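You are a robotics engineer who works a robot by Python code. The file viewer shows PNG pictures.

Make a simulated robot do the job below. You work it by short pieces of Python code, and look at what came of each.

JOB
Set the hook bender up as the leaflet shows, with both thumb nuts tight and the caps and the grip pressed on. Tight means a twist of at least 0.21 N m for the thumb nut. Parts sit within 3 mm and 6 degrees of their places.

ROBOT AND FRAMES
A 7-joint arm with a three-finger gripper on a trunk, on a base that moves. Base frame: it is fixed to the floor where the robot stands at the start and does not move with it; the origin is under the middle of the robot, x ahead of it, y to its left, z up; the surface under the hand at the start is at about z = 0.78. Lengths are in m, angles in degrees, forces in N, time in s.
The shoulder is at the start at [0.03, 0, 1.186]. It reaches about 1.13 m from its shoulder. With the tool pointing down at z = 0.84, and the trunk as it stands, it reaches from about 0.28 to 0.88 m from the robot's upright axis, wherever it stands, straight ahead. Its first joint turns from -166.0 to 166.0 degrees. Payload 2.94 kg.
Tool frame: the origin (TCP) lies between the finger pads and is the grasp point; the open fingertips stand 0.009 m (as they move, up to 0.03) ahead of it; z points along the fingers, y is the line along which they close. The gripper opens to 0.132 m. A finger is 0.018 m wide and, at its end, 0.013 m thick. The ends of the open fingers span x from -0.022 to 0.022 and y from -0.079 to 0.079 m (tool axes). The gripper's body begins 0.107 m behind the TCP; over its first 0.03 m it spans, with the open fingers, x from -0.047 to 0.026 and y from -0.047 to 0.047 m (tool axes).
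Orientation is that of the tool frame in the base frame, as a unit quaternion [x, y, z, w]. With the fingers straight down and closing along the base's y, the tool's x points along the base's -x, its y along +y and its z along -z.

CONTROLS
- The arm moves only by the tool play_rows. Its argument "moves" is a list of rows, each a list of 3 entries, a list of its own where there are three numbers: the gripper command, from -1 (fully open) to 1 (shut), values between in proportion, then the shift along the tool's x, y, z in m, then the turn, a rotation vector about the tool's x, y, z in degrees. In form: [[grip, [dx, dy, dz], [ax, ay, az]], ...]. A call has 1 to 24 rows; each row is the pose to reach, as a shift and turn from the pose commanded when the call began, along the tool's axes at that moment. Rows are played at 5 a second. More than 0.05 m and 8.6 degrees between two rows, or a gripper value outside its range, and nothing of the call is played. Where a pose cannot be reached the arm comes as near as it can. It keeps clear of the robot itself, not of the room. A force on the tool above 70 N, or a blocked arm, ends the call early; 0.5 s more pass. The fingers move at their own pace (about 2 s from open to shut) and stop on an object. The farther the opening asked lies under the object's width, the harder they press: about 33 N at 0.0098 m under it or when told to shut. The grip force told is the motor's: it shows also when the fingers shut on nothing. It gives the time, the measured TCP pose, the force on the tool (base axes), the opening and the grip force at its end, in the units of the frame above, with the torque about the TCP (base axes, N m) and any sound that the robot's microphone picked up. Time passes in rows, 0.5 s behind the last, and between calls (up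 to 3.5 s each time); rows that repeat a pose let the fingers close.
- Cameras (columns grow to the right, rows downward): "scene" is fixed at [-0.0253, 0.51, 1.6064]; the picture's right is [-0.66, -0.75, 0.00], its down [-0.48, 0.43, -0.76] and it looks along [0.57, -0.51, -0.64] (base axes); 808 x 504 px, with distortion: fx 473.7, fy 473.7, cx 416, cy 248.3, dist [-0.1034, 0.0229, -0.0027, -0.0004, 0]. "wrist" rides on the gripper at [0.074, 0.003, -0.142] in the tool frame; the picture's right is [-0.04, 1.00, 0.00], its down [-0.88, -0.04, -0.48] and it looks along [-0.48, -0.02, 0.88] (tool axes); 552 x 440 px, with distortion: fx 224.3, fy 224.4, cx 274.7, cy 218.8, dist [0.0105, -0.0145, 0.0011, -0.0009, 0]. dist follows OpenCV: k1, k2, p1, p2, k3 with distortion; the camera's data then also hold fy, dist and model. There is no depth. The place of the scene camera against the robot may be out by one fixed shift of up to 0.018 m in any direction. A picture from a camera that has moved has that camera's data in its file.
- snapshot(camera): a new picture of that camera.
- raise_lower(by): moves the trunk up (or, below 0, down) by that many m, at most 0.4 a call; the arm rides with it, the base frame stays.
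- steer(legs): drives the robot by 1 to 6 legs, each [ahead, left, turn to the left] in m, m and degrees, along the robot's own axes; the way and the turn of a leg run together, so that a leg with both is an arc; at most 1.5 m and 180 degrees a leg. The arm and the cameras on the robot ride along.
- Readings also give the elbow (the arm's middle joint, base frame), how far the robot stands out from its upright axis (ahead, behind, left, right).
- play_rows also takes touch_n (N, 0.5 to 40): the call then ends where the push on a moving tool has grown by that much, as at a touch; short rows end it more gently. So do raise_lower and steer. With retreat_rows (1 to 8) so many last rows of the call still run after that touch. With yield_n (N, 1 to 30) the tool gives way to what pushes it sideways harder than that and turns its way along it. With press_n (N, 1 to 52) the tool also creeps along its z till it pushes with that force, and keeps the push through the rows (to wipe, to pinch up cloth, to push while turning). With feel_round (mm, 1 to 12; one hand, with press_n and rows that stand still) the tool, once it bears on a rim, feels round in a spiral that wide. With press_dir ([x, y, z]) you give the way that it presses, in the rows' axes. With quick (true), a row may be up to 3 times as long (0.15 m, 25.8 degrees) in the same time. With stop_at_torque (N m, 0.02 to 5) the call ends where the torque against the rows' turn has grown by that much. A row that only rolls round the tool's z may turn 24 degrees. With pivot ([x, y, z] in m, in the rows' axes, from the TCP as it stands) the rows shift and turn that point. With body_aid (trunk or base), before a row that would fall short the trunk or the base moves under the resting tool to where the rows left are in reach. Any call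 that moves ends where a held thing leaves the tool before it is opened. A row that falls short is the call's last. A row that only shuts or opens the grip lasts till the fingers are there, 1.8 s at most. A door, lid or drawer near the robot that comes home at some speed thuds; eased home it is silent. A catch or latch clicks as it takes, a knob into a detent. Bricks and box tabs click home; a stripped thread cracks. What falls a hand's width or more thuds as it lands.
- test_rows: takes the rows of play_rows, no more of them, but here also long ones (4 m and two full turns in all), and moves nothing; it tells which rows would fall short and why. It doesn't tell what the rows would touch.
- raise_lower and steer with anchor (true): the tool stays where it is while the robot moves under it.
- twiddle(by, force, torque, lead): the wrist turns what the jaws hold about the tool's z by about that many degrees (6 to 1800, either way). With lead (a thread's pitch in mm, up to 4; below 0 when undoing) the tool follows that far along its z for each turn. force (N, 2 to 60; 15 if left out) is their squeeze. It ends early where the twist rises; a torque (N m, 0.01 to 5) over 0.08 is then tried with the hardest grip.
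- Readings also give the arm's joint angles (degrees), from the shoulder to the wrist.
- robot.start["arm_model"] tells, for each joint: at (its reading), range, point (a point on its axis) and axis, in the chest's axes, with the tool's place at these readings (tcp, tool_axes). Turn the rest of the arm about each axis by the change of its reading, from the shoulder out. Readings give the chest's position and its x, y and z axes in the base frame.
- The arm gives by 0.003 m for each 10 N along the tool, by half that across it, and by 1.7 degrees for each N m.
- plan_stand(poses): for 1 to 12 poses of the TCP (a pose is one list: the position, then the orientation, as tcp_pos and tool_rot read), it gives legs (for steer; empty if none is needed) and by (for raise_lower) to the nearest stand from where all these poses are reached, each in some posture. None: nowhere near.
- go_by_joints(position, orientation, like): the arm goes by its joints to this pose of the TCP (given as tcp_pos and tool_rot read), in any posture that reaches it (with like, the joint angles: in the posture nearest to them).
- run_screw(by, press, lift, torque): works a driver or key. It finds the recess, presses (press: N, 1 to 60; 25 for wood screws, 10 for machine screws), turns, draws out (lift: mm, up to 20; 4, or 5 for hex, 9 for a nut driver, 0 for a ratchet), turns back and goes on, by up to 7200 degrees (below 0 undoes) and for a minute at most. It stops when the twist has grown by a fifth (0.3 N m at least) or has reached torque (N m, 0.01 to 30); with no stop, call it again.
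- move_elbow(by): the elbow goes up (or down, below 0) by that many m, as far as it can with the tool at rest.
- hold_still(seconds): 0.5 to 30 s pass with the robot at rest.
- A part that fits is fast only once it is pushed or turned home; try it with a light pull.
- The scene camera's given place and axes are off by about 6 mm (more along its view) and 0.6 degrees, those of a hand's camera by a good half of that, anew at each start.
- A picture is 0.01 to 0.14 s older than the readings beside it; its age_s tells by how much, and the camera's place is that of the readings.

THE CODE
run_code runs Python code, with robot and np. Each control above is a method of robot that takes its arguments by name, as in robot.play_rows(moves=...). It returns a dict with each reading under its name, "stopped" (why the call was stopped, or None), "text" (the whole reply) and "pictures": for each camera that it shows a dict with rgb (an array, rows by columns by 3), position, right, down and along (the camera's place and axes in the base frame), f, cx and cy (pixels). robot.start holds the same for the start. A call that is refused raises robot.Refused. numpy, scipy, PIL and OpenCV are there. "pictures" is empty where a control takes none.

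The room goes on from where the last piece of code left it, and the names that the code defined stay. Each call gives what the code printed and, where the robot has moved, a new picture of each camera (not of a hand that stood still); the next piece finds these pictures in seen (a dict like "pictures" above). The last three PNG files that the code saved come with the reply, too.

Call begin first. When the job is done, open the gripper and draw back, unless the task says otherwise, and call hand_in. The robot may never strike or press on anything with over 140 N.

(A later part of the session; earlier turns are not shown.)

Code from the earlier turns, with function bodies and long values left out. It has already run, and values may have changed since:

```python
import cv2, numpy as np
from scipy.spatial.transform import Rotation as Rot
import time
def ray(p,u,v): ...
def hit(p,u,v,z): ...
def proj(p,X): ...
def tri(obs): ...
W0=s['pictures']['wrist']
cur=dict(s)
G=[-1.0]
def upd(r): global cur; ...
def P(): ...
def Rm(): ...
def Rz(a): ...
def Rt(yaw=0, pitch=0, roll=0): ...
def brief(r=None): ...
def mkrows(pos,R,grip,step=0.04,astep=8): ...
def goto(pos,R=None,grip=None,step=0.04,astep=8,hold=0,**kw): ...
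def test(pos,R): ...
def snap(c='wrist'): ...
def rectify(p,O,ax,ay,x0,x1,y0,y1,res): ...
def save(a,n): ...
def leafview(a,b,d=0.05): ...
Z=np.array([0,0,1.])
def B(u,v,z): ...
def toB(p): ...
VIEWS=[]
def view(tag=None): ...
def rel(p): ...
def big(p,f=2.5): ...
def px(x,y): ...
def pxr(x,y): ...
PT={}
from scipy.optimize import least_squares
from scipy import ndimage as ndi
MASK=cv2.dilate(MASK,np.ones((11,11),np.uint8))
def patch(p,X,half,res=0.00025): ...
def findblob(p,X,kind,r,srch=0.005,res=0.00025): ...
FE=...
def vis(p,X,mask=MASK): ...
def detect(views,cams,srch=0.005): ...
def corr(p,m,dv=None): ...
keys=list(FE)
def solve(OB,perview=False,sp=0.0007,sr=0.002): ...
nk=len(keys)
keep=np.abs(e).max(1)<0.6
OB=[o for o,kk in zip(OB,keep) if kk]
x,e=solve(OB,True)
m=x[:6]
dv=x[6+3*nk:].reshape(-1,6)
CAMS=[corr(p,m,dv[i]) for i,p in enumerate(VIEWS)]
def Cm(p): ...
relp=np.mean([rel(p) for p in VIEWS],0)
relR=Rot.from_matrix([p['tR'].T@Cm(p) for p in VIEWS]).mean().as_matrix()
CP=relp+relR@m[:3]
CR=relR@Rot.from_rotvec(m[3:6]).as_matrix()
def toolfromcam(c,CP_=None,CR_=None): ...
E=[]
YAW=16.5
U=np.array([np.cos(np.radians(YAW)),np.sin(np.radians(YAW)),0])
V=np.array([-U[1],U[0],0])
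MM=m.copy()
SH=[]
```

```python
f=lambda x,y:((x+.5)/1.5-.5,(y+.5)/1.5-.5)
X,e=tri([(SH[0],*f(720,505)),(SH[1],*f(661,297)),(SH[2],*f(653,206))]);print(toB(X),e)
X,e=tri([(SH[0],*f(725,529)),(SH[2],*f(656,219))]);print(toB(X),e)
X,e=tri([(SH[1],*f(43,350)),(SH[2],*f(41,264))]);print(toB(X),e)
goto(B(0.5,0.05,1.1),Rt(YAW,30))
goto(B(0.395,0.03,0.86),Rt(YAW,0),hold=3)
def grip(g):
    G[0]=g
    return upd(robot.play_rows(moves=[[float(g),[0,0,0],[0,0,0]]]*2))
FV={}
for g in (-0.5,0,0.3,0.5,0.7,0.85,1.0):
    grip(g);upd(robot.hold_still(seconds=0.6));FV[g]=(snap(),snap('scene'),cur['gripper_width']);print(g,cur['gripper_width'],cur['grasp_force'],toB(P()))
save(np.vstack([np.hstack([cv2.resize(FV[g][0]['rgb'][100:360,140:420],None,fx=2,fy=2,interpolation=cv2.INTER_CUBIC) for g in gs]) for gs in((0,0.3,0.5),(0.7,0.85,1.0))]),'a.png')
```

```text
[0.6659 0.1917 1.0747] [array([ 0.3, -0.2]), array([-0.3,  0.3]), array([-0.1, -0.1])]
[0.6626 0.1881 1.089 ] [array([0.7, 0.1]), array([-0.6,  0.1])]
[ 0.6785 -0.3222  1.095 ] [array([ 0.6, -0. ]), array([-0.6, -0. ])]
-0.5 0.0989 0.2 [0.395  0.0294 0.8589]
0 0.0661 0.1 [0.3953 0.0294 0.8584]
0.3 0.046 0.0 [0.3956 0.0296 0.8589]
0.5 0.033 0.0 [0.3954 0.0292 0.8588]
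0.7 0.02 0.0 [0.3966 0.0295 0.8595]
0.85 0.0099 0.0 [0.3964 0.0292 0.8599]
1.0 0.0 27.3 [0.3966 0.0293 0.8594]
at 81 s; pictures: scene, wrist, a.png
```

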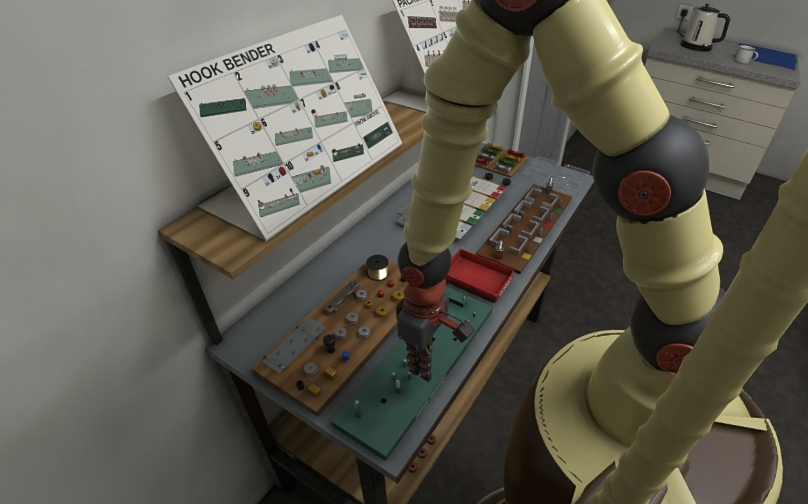

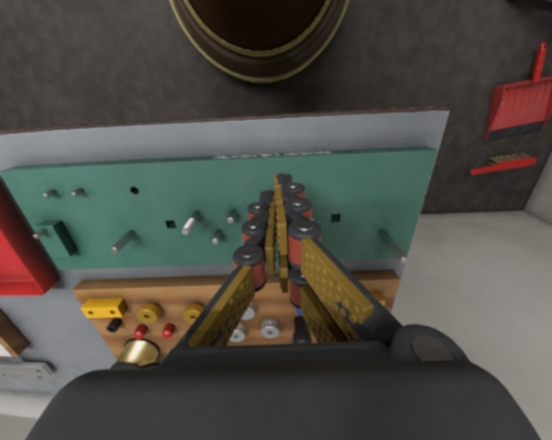

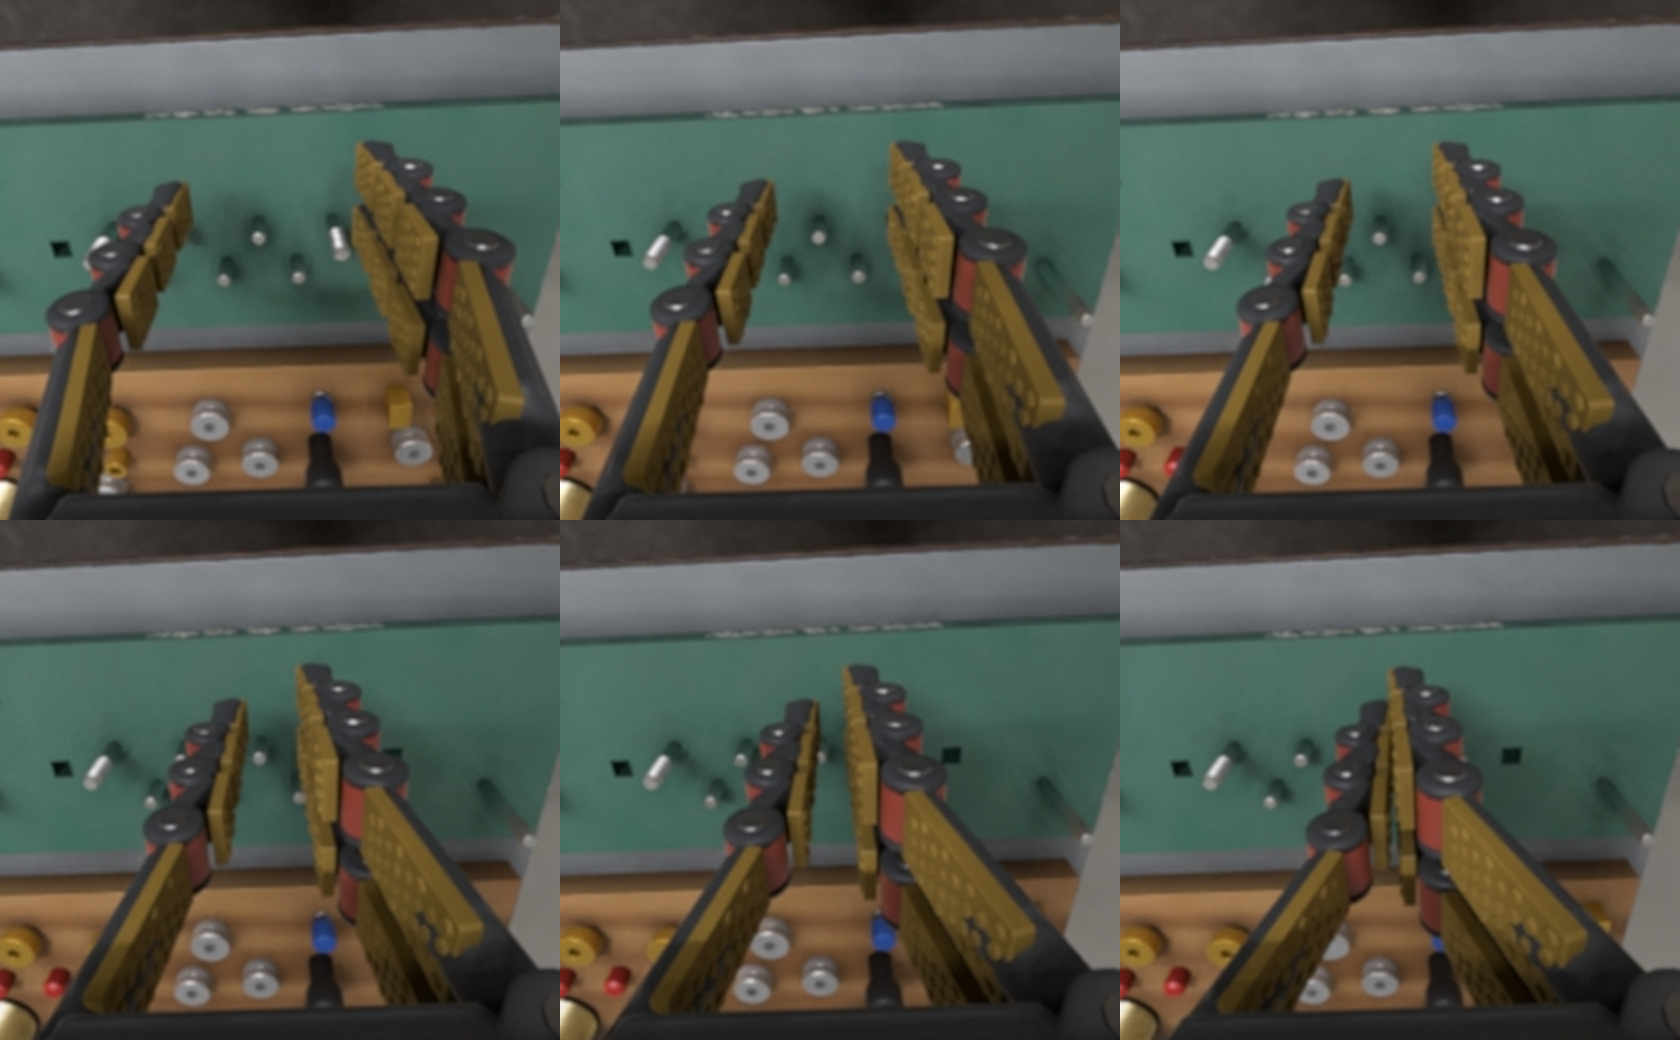

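```python
def fingermask(w):
    M=np.zeros((440,552),np.uint8)
    cv2.fillPoly(M,[np.array([(0,440),(60,365),(165,345),(385,340),(400,320),(480,360),(552,440)])],1)
    cam=dict(position=CP,right=CR[:,0],down=CR[:,1],along=CR[:,2],f=224.3,fy=224.4,cx=274.7,cy=218.8,dist=W0['dist'])
    zt=0.009+0.021*np.sqrt(max(0,1-(w/0.132)**2))
    for sg,xw in((1,0.024),(-1,0.011)):
        pts=[(x,sg*(w/2+t),z) for x in(-xw,xw) for t in(-0.001,0.018) for z in(zt+0.001,zt-0.075)]
        cv2.fillConvexPoly(M,cv2.convexHull(proj(cam,np.array(pts)).astype(np.int32)),1)
        pts=[(x,sg*yy,z) for x in(-xw,xw) for yy,z in((w/2,zt-0.065),(w/2+0.02,zt-0.065),(0.02,-0.107),(0.045,-0.107))]
        cv2.fillConvexPoly(M,cv2.convexHull(proj(cam,np.array(pts)).astype(np.int32)),1)
    return cv2.dilate(M,np.ones((9,9),np.uint8))
ACTIVE=set(FE)
def locate(p=None,verbose=True):
    if p is None: p=snap()
    c=corr(p,MM);t,R=toolfromcam(c)
    c['position']=c['position']+(P()-t)*0.5
    M=fingermask(cur['gripper_width']);ob=[]
    for k in ACTIVE:
        kind,r=FE[k]
        if not vis(c,PT[k],M): continue
        X,sc=findblob(c,PT[k],kind,r,0.003)
        if X is not None and sc>0.75: ob.append((k,proj(c,X)[0]))
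    d=np.zeros(6);e=np.zeros((0,2));Z6=np.zeros(6)
    for it in range(3):
        if not ob: d=np.zeros(6);break
        XX=np.array([PT[k] for k,_ in ob]);uv=np.array([u for _,u in ob])
        fn=lambda d:np.r_[((proj(corr(c,Z6,d),XX)-uv)/0.18).ravel(),d[:3]/0.0005,d[3:]/0.0008]
        r=least_squares(fn,np.zeros(6),loss='soft_l1',x_scale=0.001);d=r.x;e=r.fun[:-6].reshape(-1,2)*0.18
        good=np.hypot(*e.T)<0.55
        if good.all(): break
        ob=[o for o,g_ in zip(ob,good) if g_]
    c=corr(c,Z6,d);t,R=toolfromcam(c);c['t']=t;c['R']=R;c['n']=len(ob)
    if verbose: print('loc n=%d rms=%.2f'%(len(ob),np.sqrt((e**2).mean()) if len(e) else 0),toB(t),'read',toB(P()),'rot',np.round(Rot.from_matrix(Rt(YAW).T@R).as_rotvec(degrees=True),2))
    return c
def gw(w): return float(np.clip(1-w/0.066,-1,1))
def rel_move(d,rv=(0,0,0),n=None,hold=0,grip=None,step=0.04,**kw):
    # d, rv in base axes
    if grip is not None: G[0]=grip
    R0=Rm();dd=R0.T@np.array(d,float);rr=R0.T@np.array(rv,float)
    n=n or int(max(1,np.ceil(np.linalg.norm(dd)/step),np.ceil(np.linalg.norm(rr)/8)))
    rows=[[float(G[0]),(dd*i/n).tolist(),(rr*i/n).tolist()] for i in range(1,n+1)];rows+=[rows[-1]]*hold
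    return upd(robot.play_rows(moves=rows,**kw))
goto(B(0.40,0.11,0.86),Rt(YAW),grip=gw(0.015))
for w in (0.015,0.03,0.05):
    goto(B(0.40,0.11,0.818),Rt(YAW),grip=gw(w),hold=4);locate()
    r=rel_move([0,0,-0.016],n=16,touch_n=2);brief();upd(robot.hold_still(seconds=1));print(cur['mean force']);c=locate()
    print('w',w,'tip',c['t'][2]-0.7804)
    rel_move([0,0,0.01])
print(r['text'])
```

```text
loc n=6 rms=0.14 [0.3996 0.1083 0.8197] read [0.4007 0.1097 0.8199] rot [ 0.11 -0.03 -0.14]
t 87.4 p [0.3526, 0.2194, 0.8091] F [0.1, 0.5, 0.2] T [-0.01, -0.01, -0.01] w 0.0149 gf 0.0 stop stopped in row 13: the force on the tool changed by as much as was asked; the commanded pose now lies on the row's line, as far along as the tool got
[0.17, -0.05, 0.28]
loc n=4 rms=0.12 [0.3993 0.1094 0.8091] read [0.3994 0.1094 0.8086] rot [0.04 0.03 0.07]
w 0.015 tip 0.02865748096790388
loc n=6 rms=0.15 [0.4003 0.1093 0.8173] read [0.3998 0.1094 0.8173] rot [ 0.19  0.1  -0.11]
t 92.3 p [0.3522, 0.2187, 0.81] F [1.0, -0.5, 0.5] T [0.08, -0.02, 0.04] w 0.0302 gf 0.0 stop stopped in row 9: the force on the tool changed by as much as was asked; the commanded pose now lies on the row's line, as far along as the tool got
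[0.46, 0.1, 1.31]
loc n=6 rms=0.14 [0.4004 0.1092 0.8101] read [0.3998 0.1097 0.81  ] rot [ 0.04 -0.01 -0.06]
w 0.03 tip 0.029708428034192824
loc n=6 rms=0.24 [0.3999 0.1088 0.8167] read [0.4004 0.1101 0.8165] rot [ 0.03 -0.23 -0.16]
t 97.4 p [0.3517, 0.2197, 0.8095] F [-0.4, 0.1, 1.1] T [-0.02, 0.03, 0.02] w 0.0503 gf 0.1 stop stopped in row 10: the force on the tool changed by as much as was asked; the commanded pose now lies on the row's line, as far along as the tool got
[0.36, 0.14, 1.61]
loc n=5 rms=0.18 [0.4004 0.1096 0.8098] read [0.3996 0.1108 0.8095] rot [ 0.   -0.25 -0.06]
w 0.05 tip 0.029364510286105316
clock: 97.4
tcp_pos: [0.3517, 0.2197, 0.8095]
tool_rot: [-0.144, 0.99, 0.001, 0.002]
wrist_force: [-0.4, 0.1, 1.1]
wrist_torque: [-0.02, 0.03, 0.02]
gripper_width: 0.0503
grasp_force: 0.1
joint angles: [-34.2, 34.2, 7.8, 132.9, -0.1, 4.7, 17.6]
elbow: [0.2851, 0.1719, 1.4883]
joints allow a turn about the tool's z of: [160.0, -190.0]
trunk travel left (down, up): [-0.228, 0.312]
robot x, y, heading: [0.0002, 0.0033, -0.1]
stands out: [0.412, 0.27, 0.279, 0.27]
chest position: [0.0041, 0.0039, 1.1638]
chest axes: [[1.0, 0.0, -0.0037], [0.0, 1.0, -0.003], [0.0037, 0.003, 1.0]]
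stopped in row 10: the force on the tool changed by as much as was asked; the commanded pose now lies on the row's line, as far along as the tool got
at 99 s; pictures: scene, wrist
```

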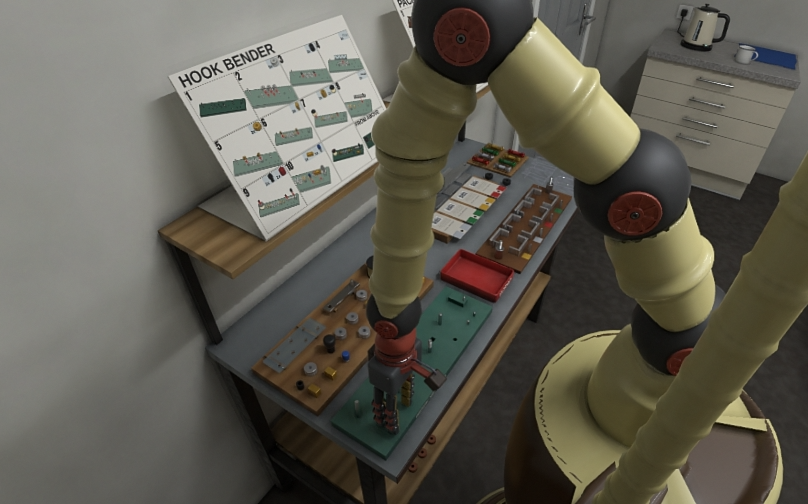

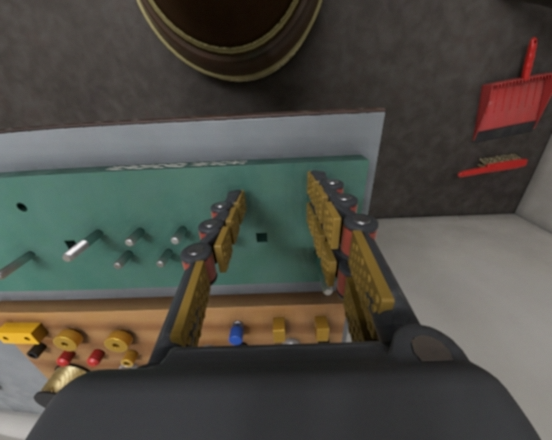

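```python
goto(B(0.42,0.11,0.90),Rt(YAW),grip=-1)
TV=[]
def tview():
    upd(robot.hold_still(seconds=0.5));c=locate();TV.append(c);return c
for (u,v,z,pt) in [(0.59,0.13,0.87,5),(0.68,0.13,0.865,20),(0.68,0.02,0.865,20),(0.59,0.02,0.87,5),(0.59,-0.10,0.87,5),(0.68,-0.10,0.865,20),(0.68,-0.19,0.865,20),(0.59,-0.19,0.87,5)]:
    r=goto(B(u,v,z),Rt(YAW,pt),hold=2)
    if r['stopped']: break
    tview()
def crop(p,x0=110,x1=440,y0=0,y1=300,f=2.5): return cv2.resize(p['rgb'][y0:y1,x0:x1][::-1,::-1],None,fx=f,fy=f,interpolation=cv2.INTER_CUBIC)
save(np.vstack([np.hstack([crop(TV[1]),crop(TV[2])]),np.hstack([crop(TV[5]),crop(TV[6])])]),'a.png')
save(np.vstack([np.hstack([crop(TV[0]),crop(TV[3])]),np.hstack([crop(TV[4]),crop(TV[7])])]),'b.png')
```

```text
loc n=0 rms=0.00 [0.588  0.1281 0.8695] read [0.5877 0.1275 0.8699] rot [ 0.3  -5.04 -0.08]
loc n=0 rms=0.00 [0.6806 0.1309 0.8648] read [0.6803 0.1314 0.8648] rot [ -0.39 -19.99   0.2 ]
loc n=0 rms=0.00 [0.6809 0.0198 0.8664] read [0.6801 0.0198 0.8664] rot [  0.2  -20.25   0.  ]
loc n=2 rms=0.06 [0.5909 0.0185 0.8719] read [0.5906 0.0175 0.8725] rot [-0.32 -4.87 -0.02]
loc n=2 rms=0.03 [ 0.5895 -0.1     0.8698] read [ 0.5894 -0.0993  0.8697] rot [ 0.1  -5.02 -0.04]
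loc n=0 rms=0.00 [ 0.6795 -0.1001  0.8635] read [ 0.6796 -0.1008  0.8639] rot [ -0.15 -20.16   0.25]
loc n=0 rms=0.00 [ 0.6808 -0.1899  0.8633] read [ 0.6808 -0.1898  0.8628] rot [ -0.25 -20.05  -0.36]
loc n=2 rms=0.05 [ 0.59   -0.1891  0.8718] read [ 0.5901 -0.189   0.8716] rot [ 0.46 -4.63  0.02]
at 115 s; pictures: scene, wrist, a.png, b.png
```

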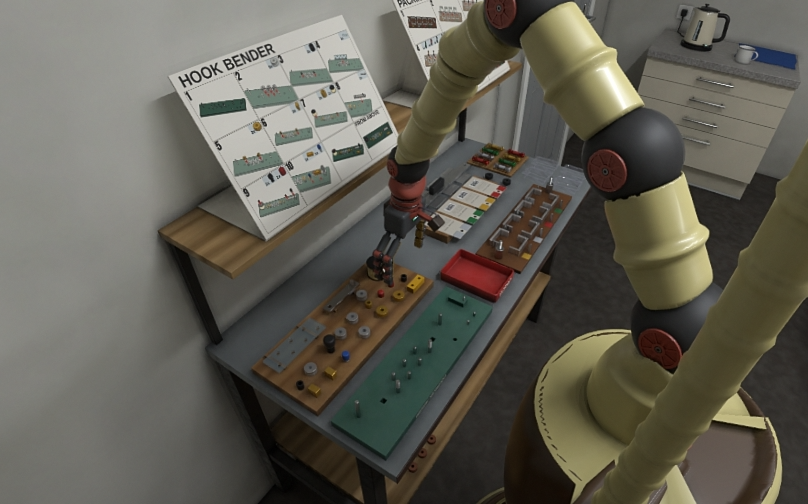

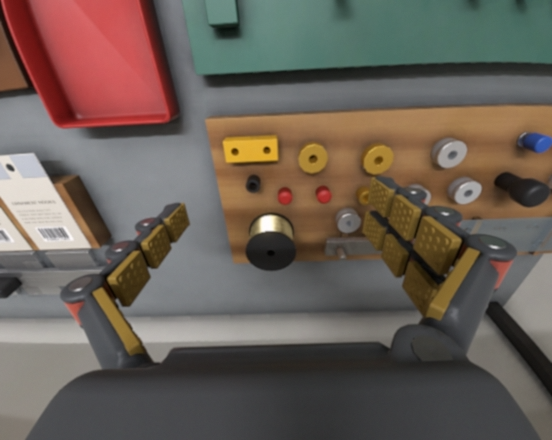

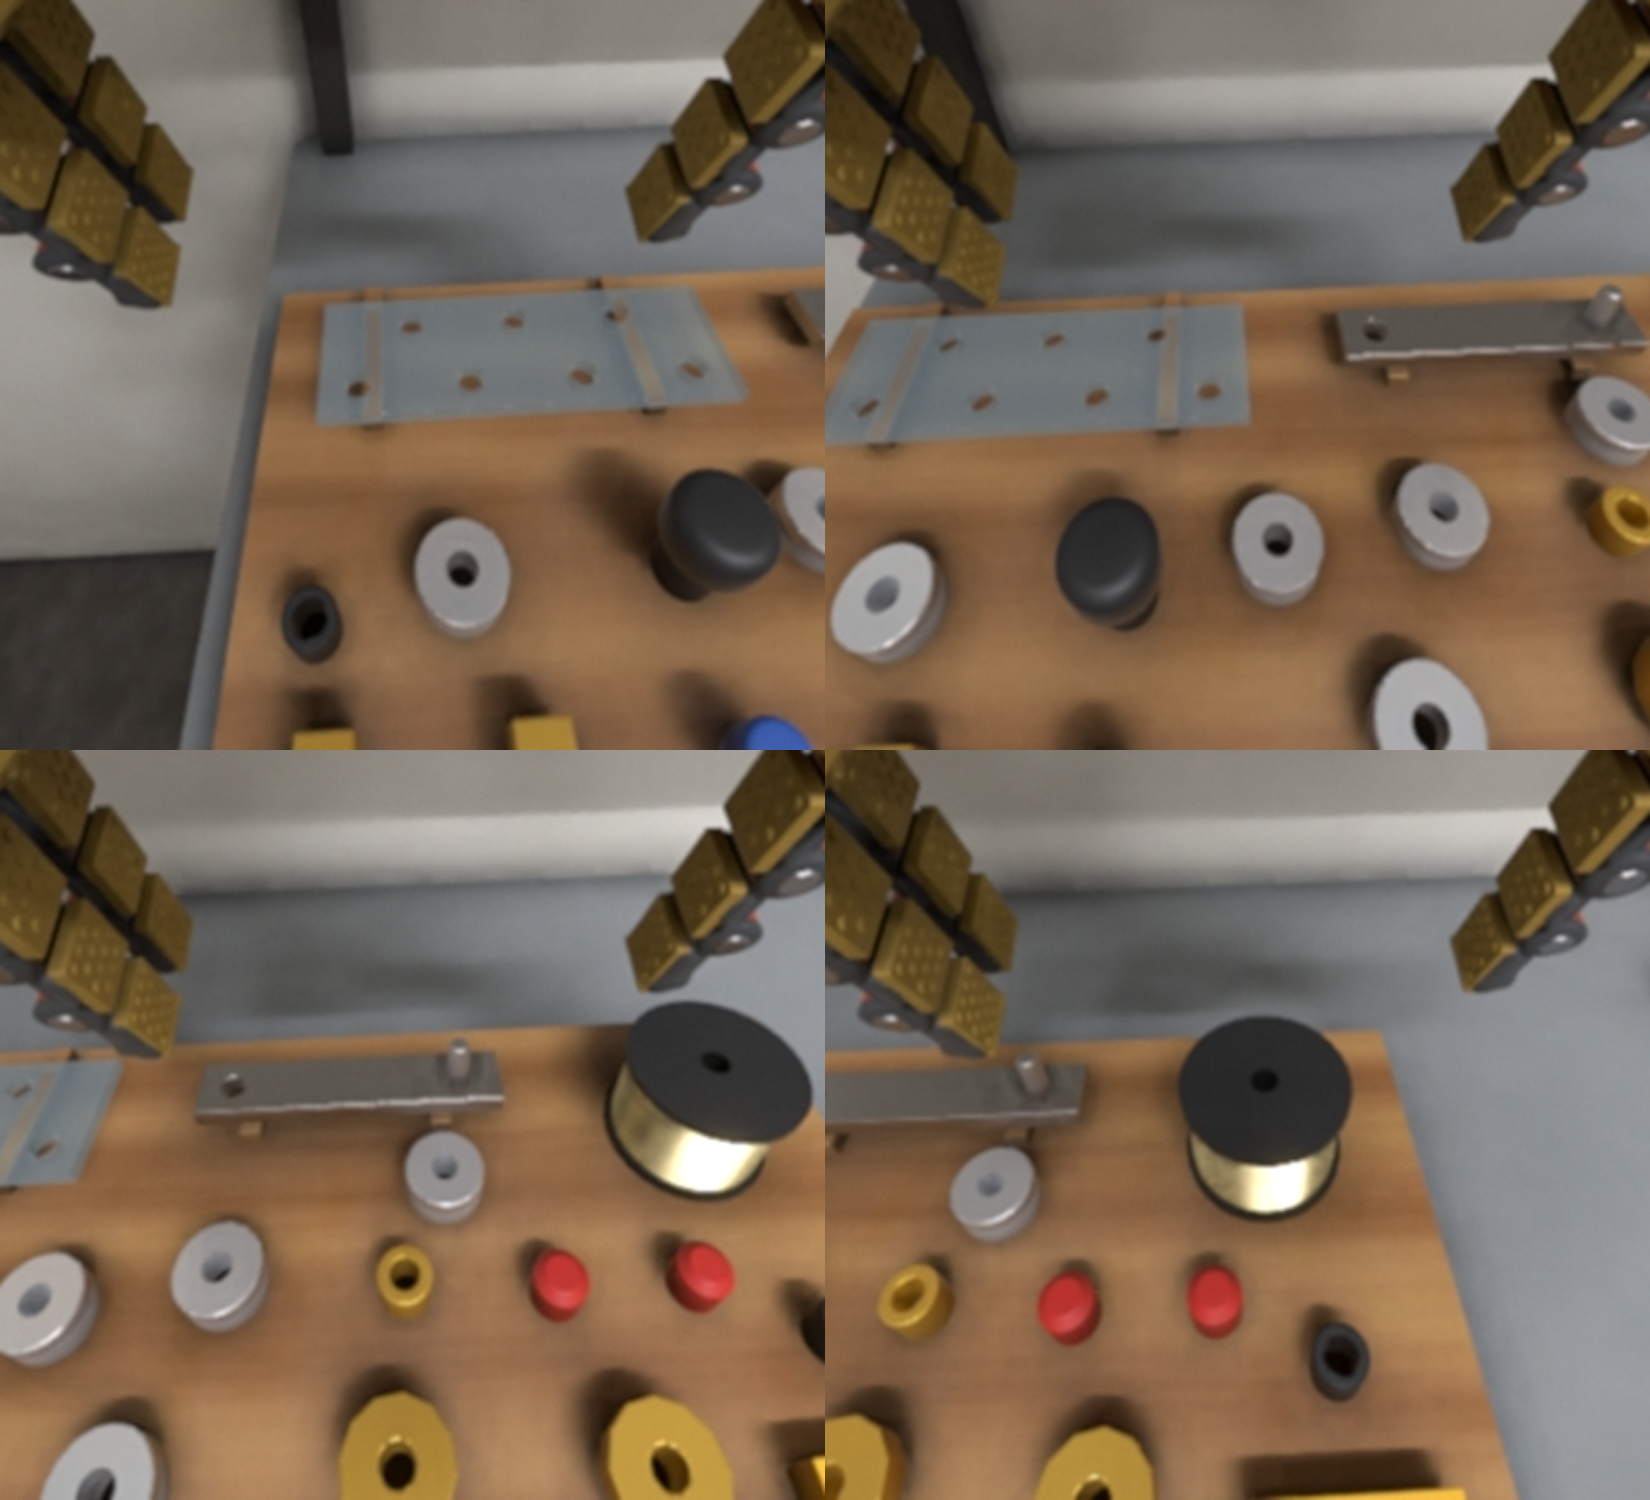

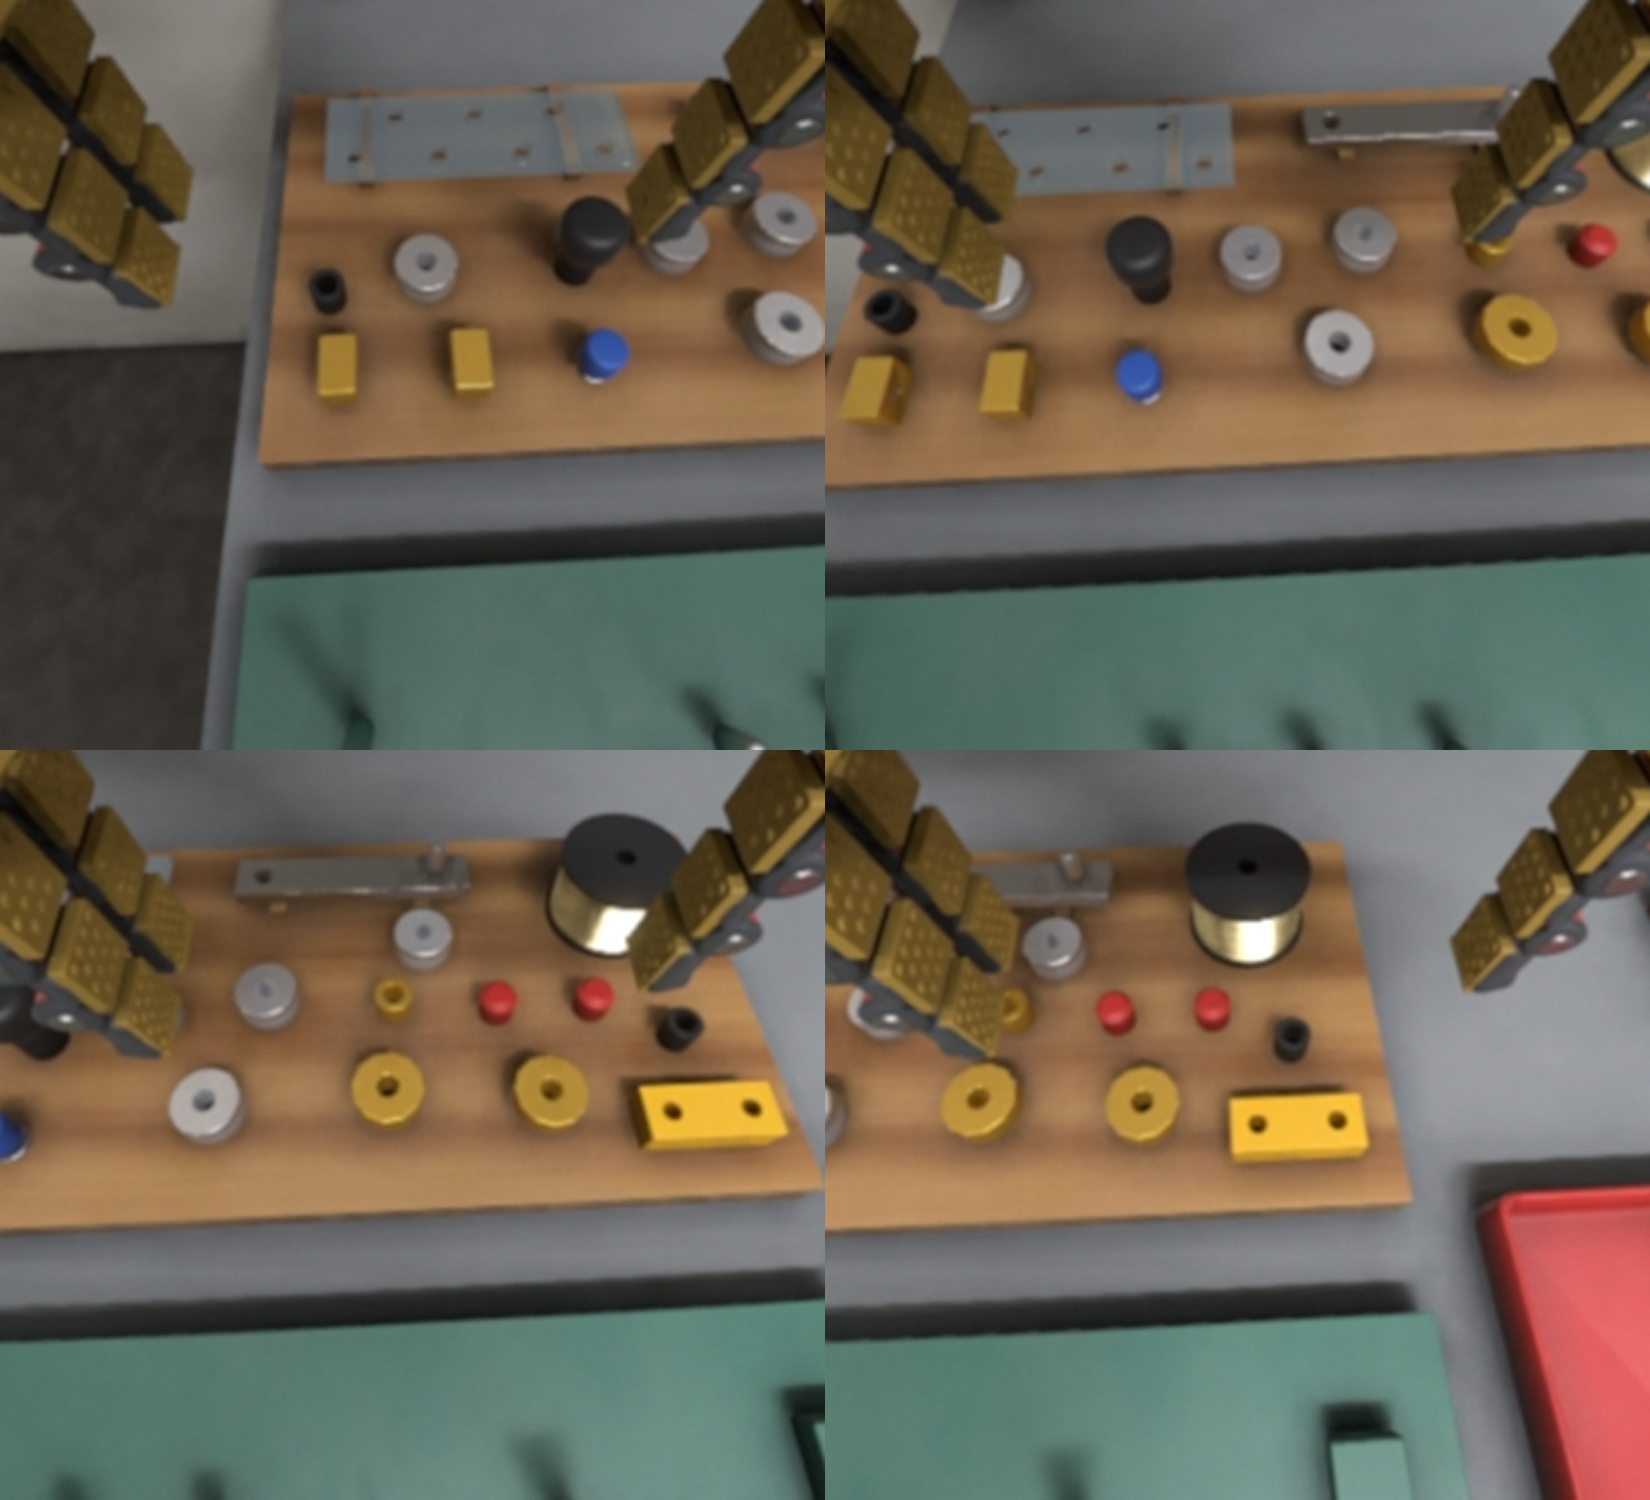

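```python
from scipy.optimize import minimize
ALLV=[c for c in CAMS]+TV
for c in ALLV: c['f32']=c['rgb'].astype(np.float32)
def samp(c,X):
    if 'f32' not in c: c['f32']=c['rgb'].astype(np.float32)
    uv=proj(c,X)
    return np.stack([ndi.map_coordinates(c['f32'][...,k],[uv[:,1],uv[:,0]],order=1,mode='nearest') for k in range(3)],-1)
ANG=np.linspace(0,2*np.pi,48,endpoint=False)
def circ_score(c,X,r,ax=None,dl=0.0007,ang=ANG,sign=None):
    a,b=(U,V) if ax is None else ax
    D=np.cos(ang)[:,None]*a+np.sin(ang)[:,None]*b
    I=samp(c,np.vstack([X+D*(r-dl),X+D*(r+dl)]));d=I[:len(ang)]-I[len(ang):]
    if sign is not None:
        d=d.mean(1)*sign;return np.mean(np.sign(d)*np.sqrt(np.abs(d)+4))
    return np.mean(np.sqrt(np.sqrt((d**2).sum(1))+4))
def fitcirc(X0,radii,views):
    vs=[c for c in views if all(vis(c,X0+radii[0]*d) for d in(U,-U,V,-V)) and np.linalg.norm(c['position']-X0)<0.30]
    def f(x): return -sum(circ_score(c,X0+x[:3]*1e-3,r+dr*1e-3) for c in vs for r,dr in zip(radii,x[3:]))/len(vs)
    best=None
    for dz in(-3,0,3):
        x0=np.zeros(3+len(radii));x0[2]=dz
        r=minimize(f,x0,method='Nelder-Mead',options=dict(initial_simplex=np.vstack([x0,x0+np.eye(len(x0))*0.8]),xatol=0.03,fatol=1e-3))
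        if best is None or r.fun<best.fun: best=r
    return X0+best.x[:3]*1e-3,np.array(radii)+best.x[3:]*1e-3,-best.fun,len(vs)
t0=time.time();RAD={}
for k,rr in dict(RA=(.013,.0043),RB=(.013,.0043),RC=(.013,.0043),RD=(.013,.0043),RE=(.013,.0043),NA=(.014,.004),NB=(.014,.004),bush=(.0075,.0043),SA=(.007,.0045),SB=(.007,.0045),spool=(.027,.0043),capA=(.0065,),capB=(.0065,),blue=(.008,),levh=(.0043,),levp=(.0035,)).items():
    X0=PT[k].copy()
    if k in('RA','RB','RC','RD','RE','NA','NB','bush','SA','SB','capA','capB'):
        X0=X0+(0.796-X0[2])*Z
    X,r,sc,n=fitcirc(X0,rr,ALLV);print(k,toB(X),r,round(sc,1),n);PT[k]=X;RAD[k]=r
print(time.time()-t0)
def sheet(ks,views,half=0.02,nv=7):
    rows=[]
    for k in ks:
        vs=sorted([c for c in views if vis(c,PT[k])],key=lambda c:np.linalg.norm(c['position']-PT[k]))[:nv];ims=[]
        for c in vs:
            im,n=patch(c,PT[k],half,half/100);im=np.clip(im,0,255).astype(np.uint8)
            for r in RAD.get(k,[]): 
                for a in ANG[::2]: cv2.circle(im,(int(round(n+r/half*100*np.cos(a))),int(round(n+r/half*100*np.sin(a)))),1,(0,255,0),-1)
            ims.append(im)
        ims+=[np.zeros_like(ims[0])]*(nv-len(ims));rows.append(np.hstack(ims))
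    return np.vstack(rows)
save(sheet(['RA','RB','RC','RD','RE','NA','NB'],ALLV),'a.png');save(sheet(['bush','SA','SB','capA','capB','blue','levh'],ALLV),'b.png')
```

```text
RA [0.6122 0.1206 0.7928] [0.0132 0.0041] 14.8 5
RB [0.621 0.011 0.793] [0.0131 0.0041] 16.0 5
RC [ 0.6265 -0.0392  0.7945] [0.0131 0.0037] 13.7 6
RD [ 0.5787 -0.0208  0.7941] [0.0131 0.004 ] 14.8 8
RE [ 0.6537 -0.1086  0.7945] [0.0131 0.0037] 14.3 4
NA [ 0.5804 -0.0909  0.7962] [0.0139 0.0038] 12.4 8
NB [ 0.5763 -0.1534  0.7963] [0.0139 0.0039] 13.9 5
bush [ 0.6246 -0.0935  0.7929] [0.0061 0.0061] 13.1 4
SA [0.5997 0.1621 0.8015] [0.0056 0.0056] 10.8 3
SB [ 0.6034 -0.2148  0.7974] [0.0059 0.0059] 14.3 3
spool [ 0.6703 -0.1984  0.8212] [0.028  0.0041] 13.1 2
capA [ 0.6193 -0.1391  0.7936] [0.0077] 6.4 6
capB [ 0.6189 -0.1809  0.7949] [0.0077] 6.5 3
blue [0.5687 0.0558 0.802 ] [0.0077] 6.4 11
levh [ 0.6888 -0.0325  0.7959] [0.0038] 6.0 6
levp [ 0.6877 -0.117   0.8127] [0.0016] 7.0 4
7.1711266040802
at 115 s; pictures: a.png, b.png
```

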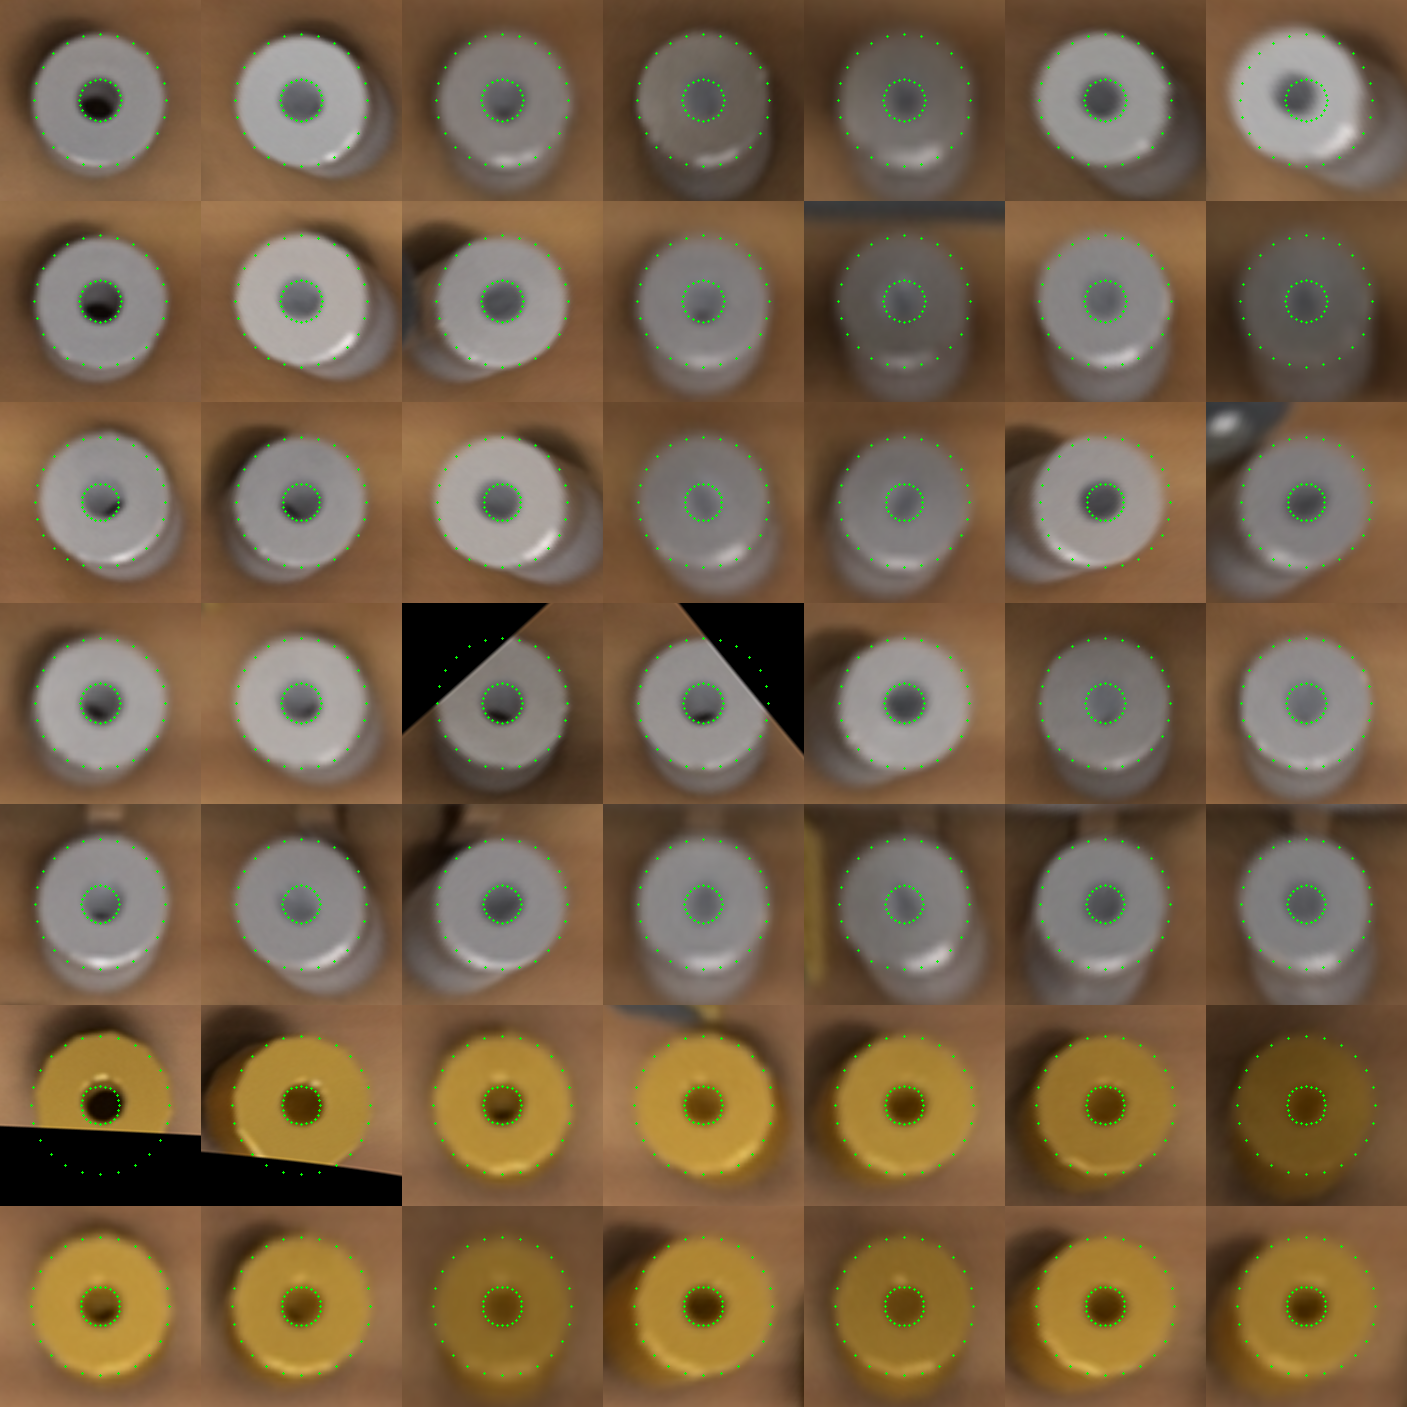

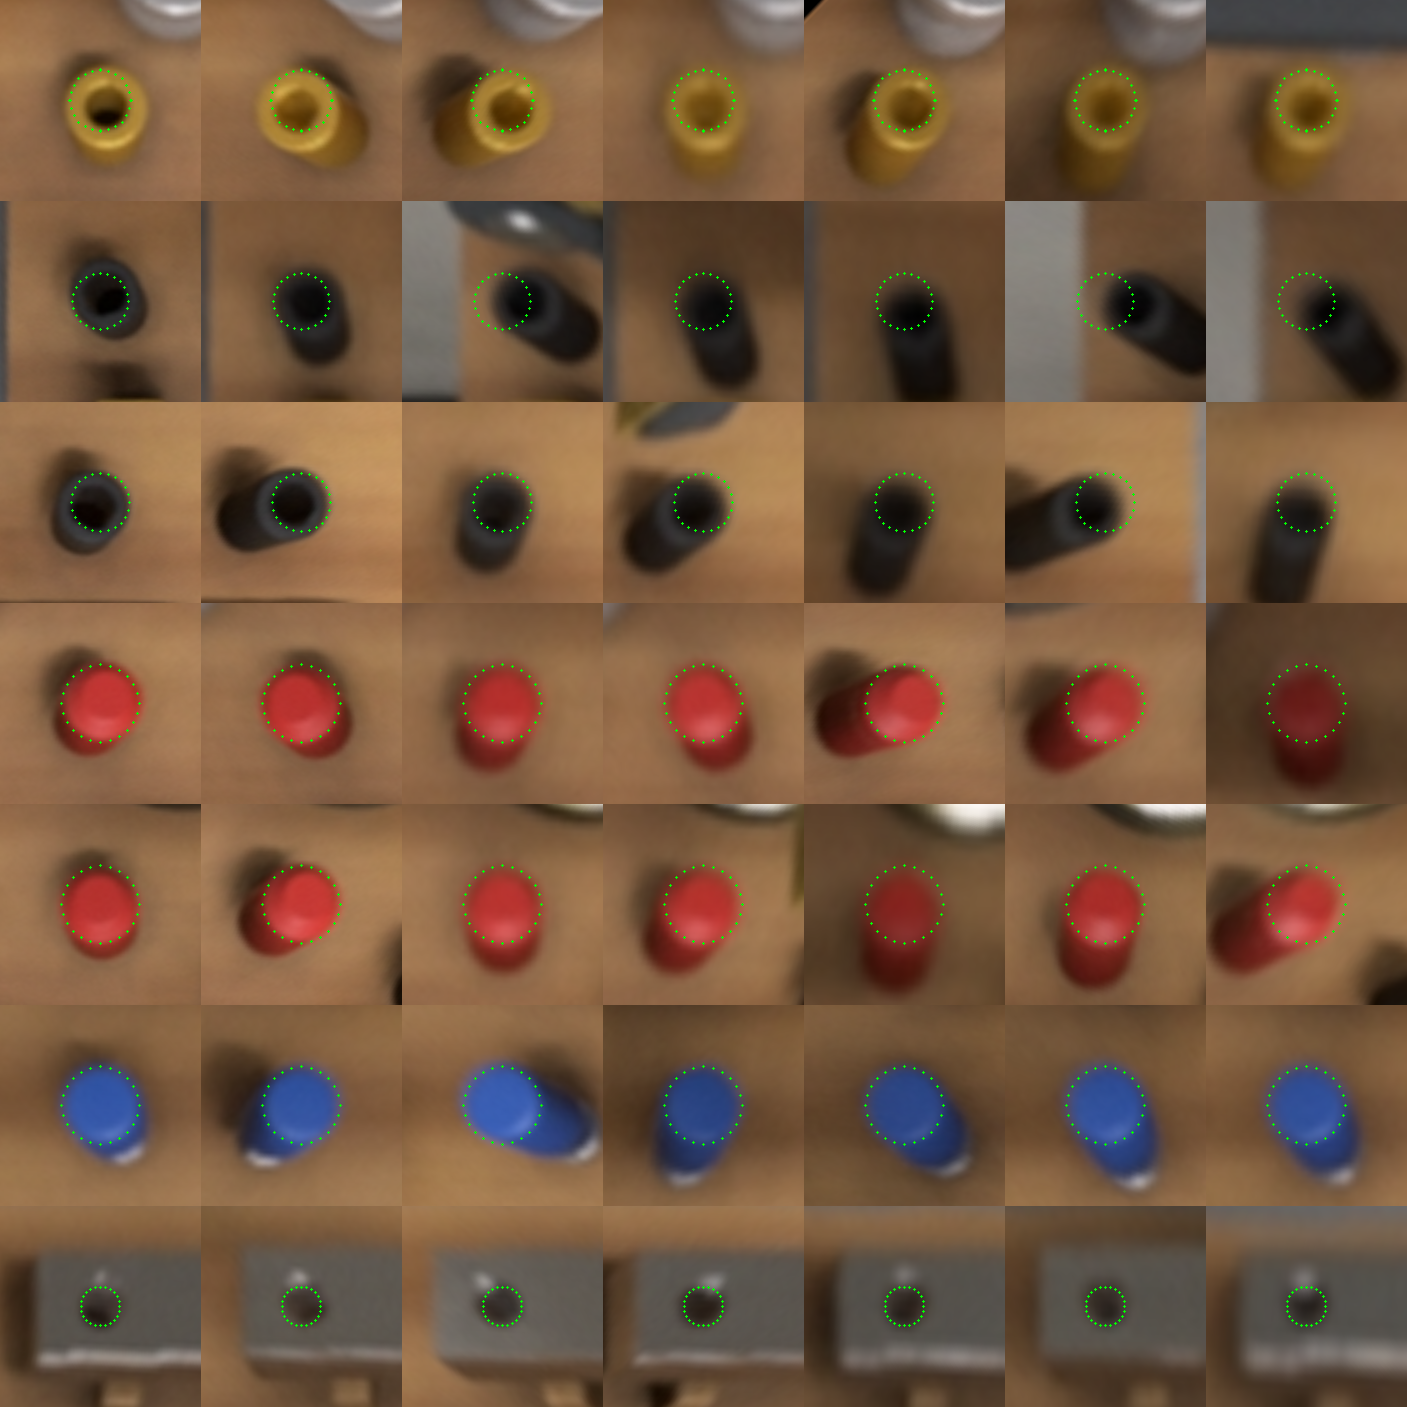

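```python
def ortho(c,u0,u1,v0,v1,z,res=0.0002,grid=0.01,gain=1.0):
    us=np.arange(u1,u0,-res);vs=np.arange(v1,v0,-res)
    Q=us[:,None,None]*U+vs[None,:,None]*V+z*Z
    uv=proj(c,Q.reshape(-1,3)).reshape(len(us),len(vs),2).astype(np.float32)
    im=np.clip(cv2.remap(c['rgb'],uv[...,0],uv[...,1],cv2.INTER_CUBIC)*gain,0,255).astype(np.uint8)
    if grid:
        for u in np.arange(np.ceil(u0/grid-1e-6)*grid,u1,grid):
            j=int(round((u1-u)/res));cv2.putText(im,'%d'%round(u*1e3),(0,j+4),0,0.4,(255,255,255),1)
            for v in np.arange(np.ceil(v0/grid-1e-6)*grid,v1,grid):
                i=int(round((v1-v)/res));cv2.drawMarker(im,(i,j),(0,255,255),cv2.MARKER_CROSS,4,1)
        for v in np.arange(np.ceil(v0/grid-1e-6)*grid,v1,grid):
            i=int(round((v1-v)/res));cv2.putText(im,'%d'%round(v*1e3),(i-12,12),0,0.4,(255,255,255),1)
    return im
save(np.vstack([ortho(TV[1],0.585,0.725,-0.07,0.19,0.794),ortho(TV[2],0.585,0.725,-0.07,0.19,0.794)]),'a.png')
save(np.vstack([ortho(TV[5],0.585,0.725,-0.25,0.01,0.796),ortho(TV[6],0.585,0.725,-0.25,0.01,0.796)]),'b.png')
save(np.vstack([ortho(TV[0],0.535,0.63,-0.07,0.19,0.80),ortho(TV[3],0.535,0.63,-0.07,0.19,0.80),ortho(TV[7],0.535,0.63,-0.26,0.0,0.7963)]),'c.png')
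```

```text
at 115 s; pictures: a.png, b.png, c.png
```

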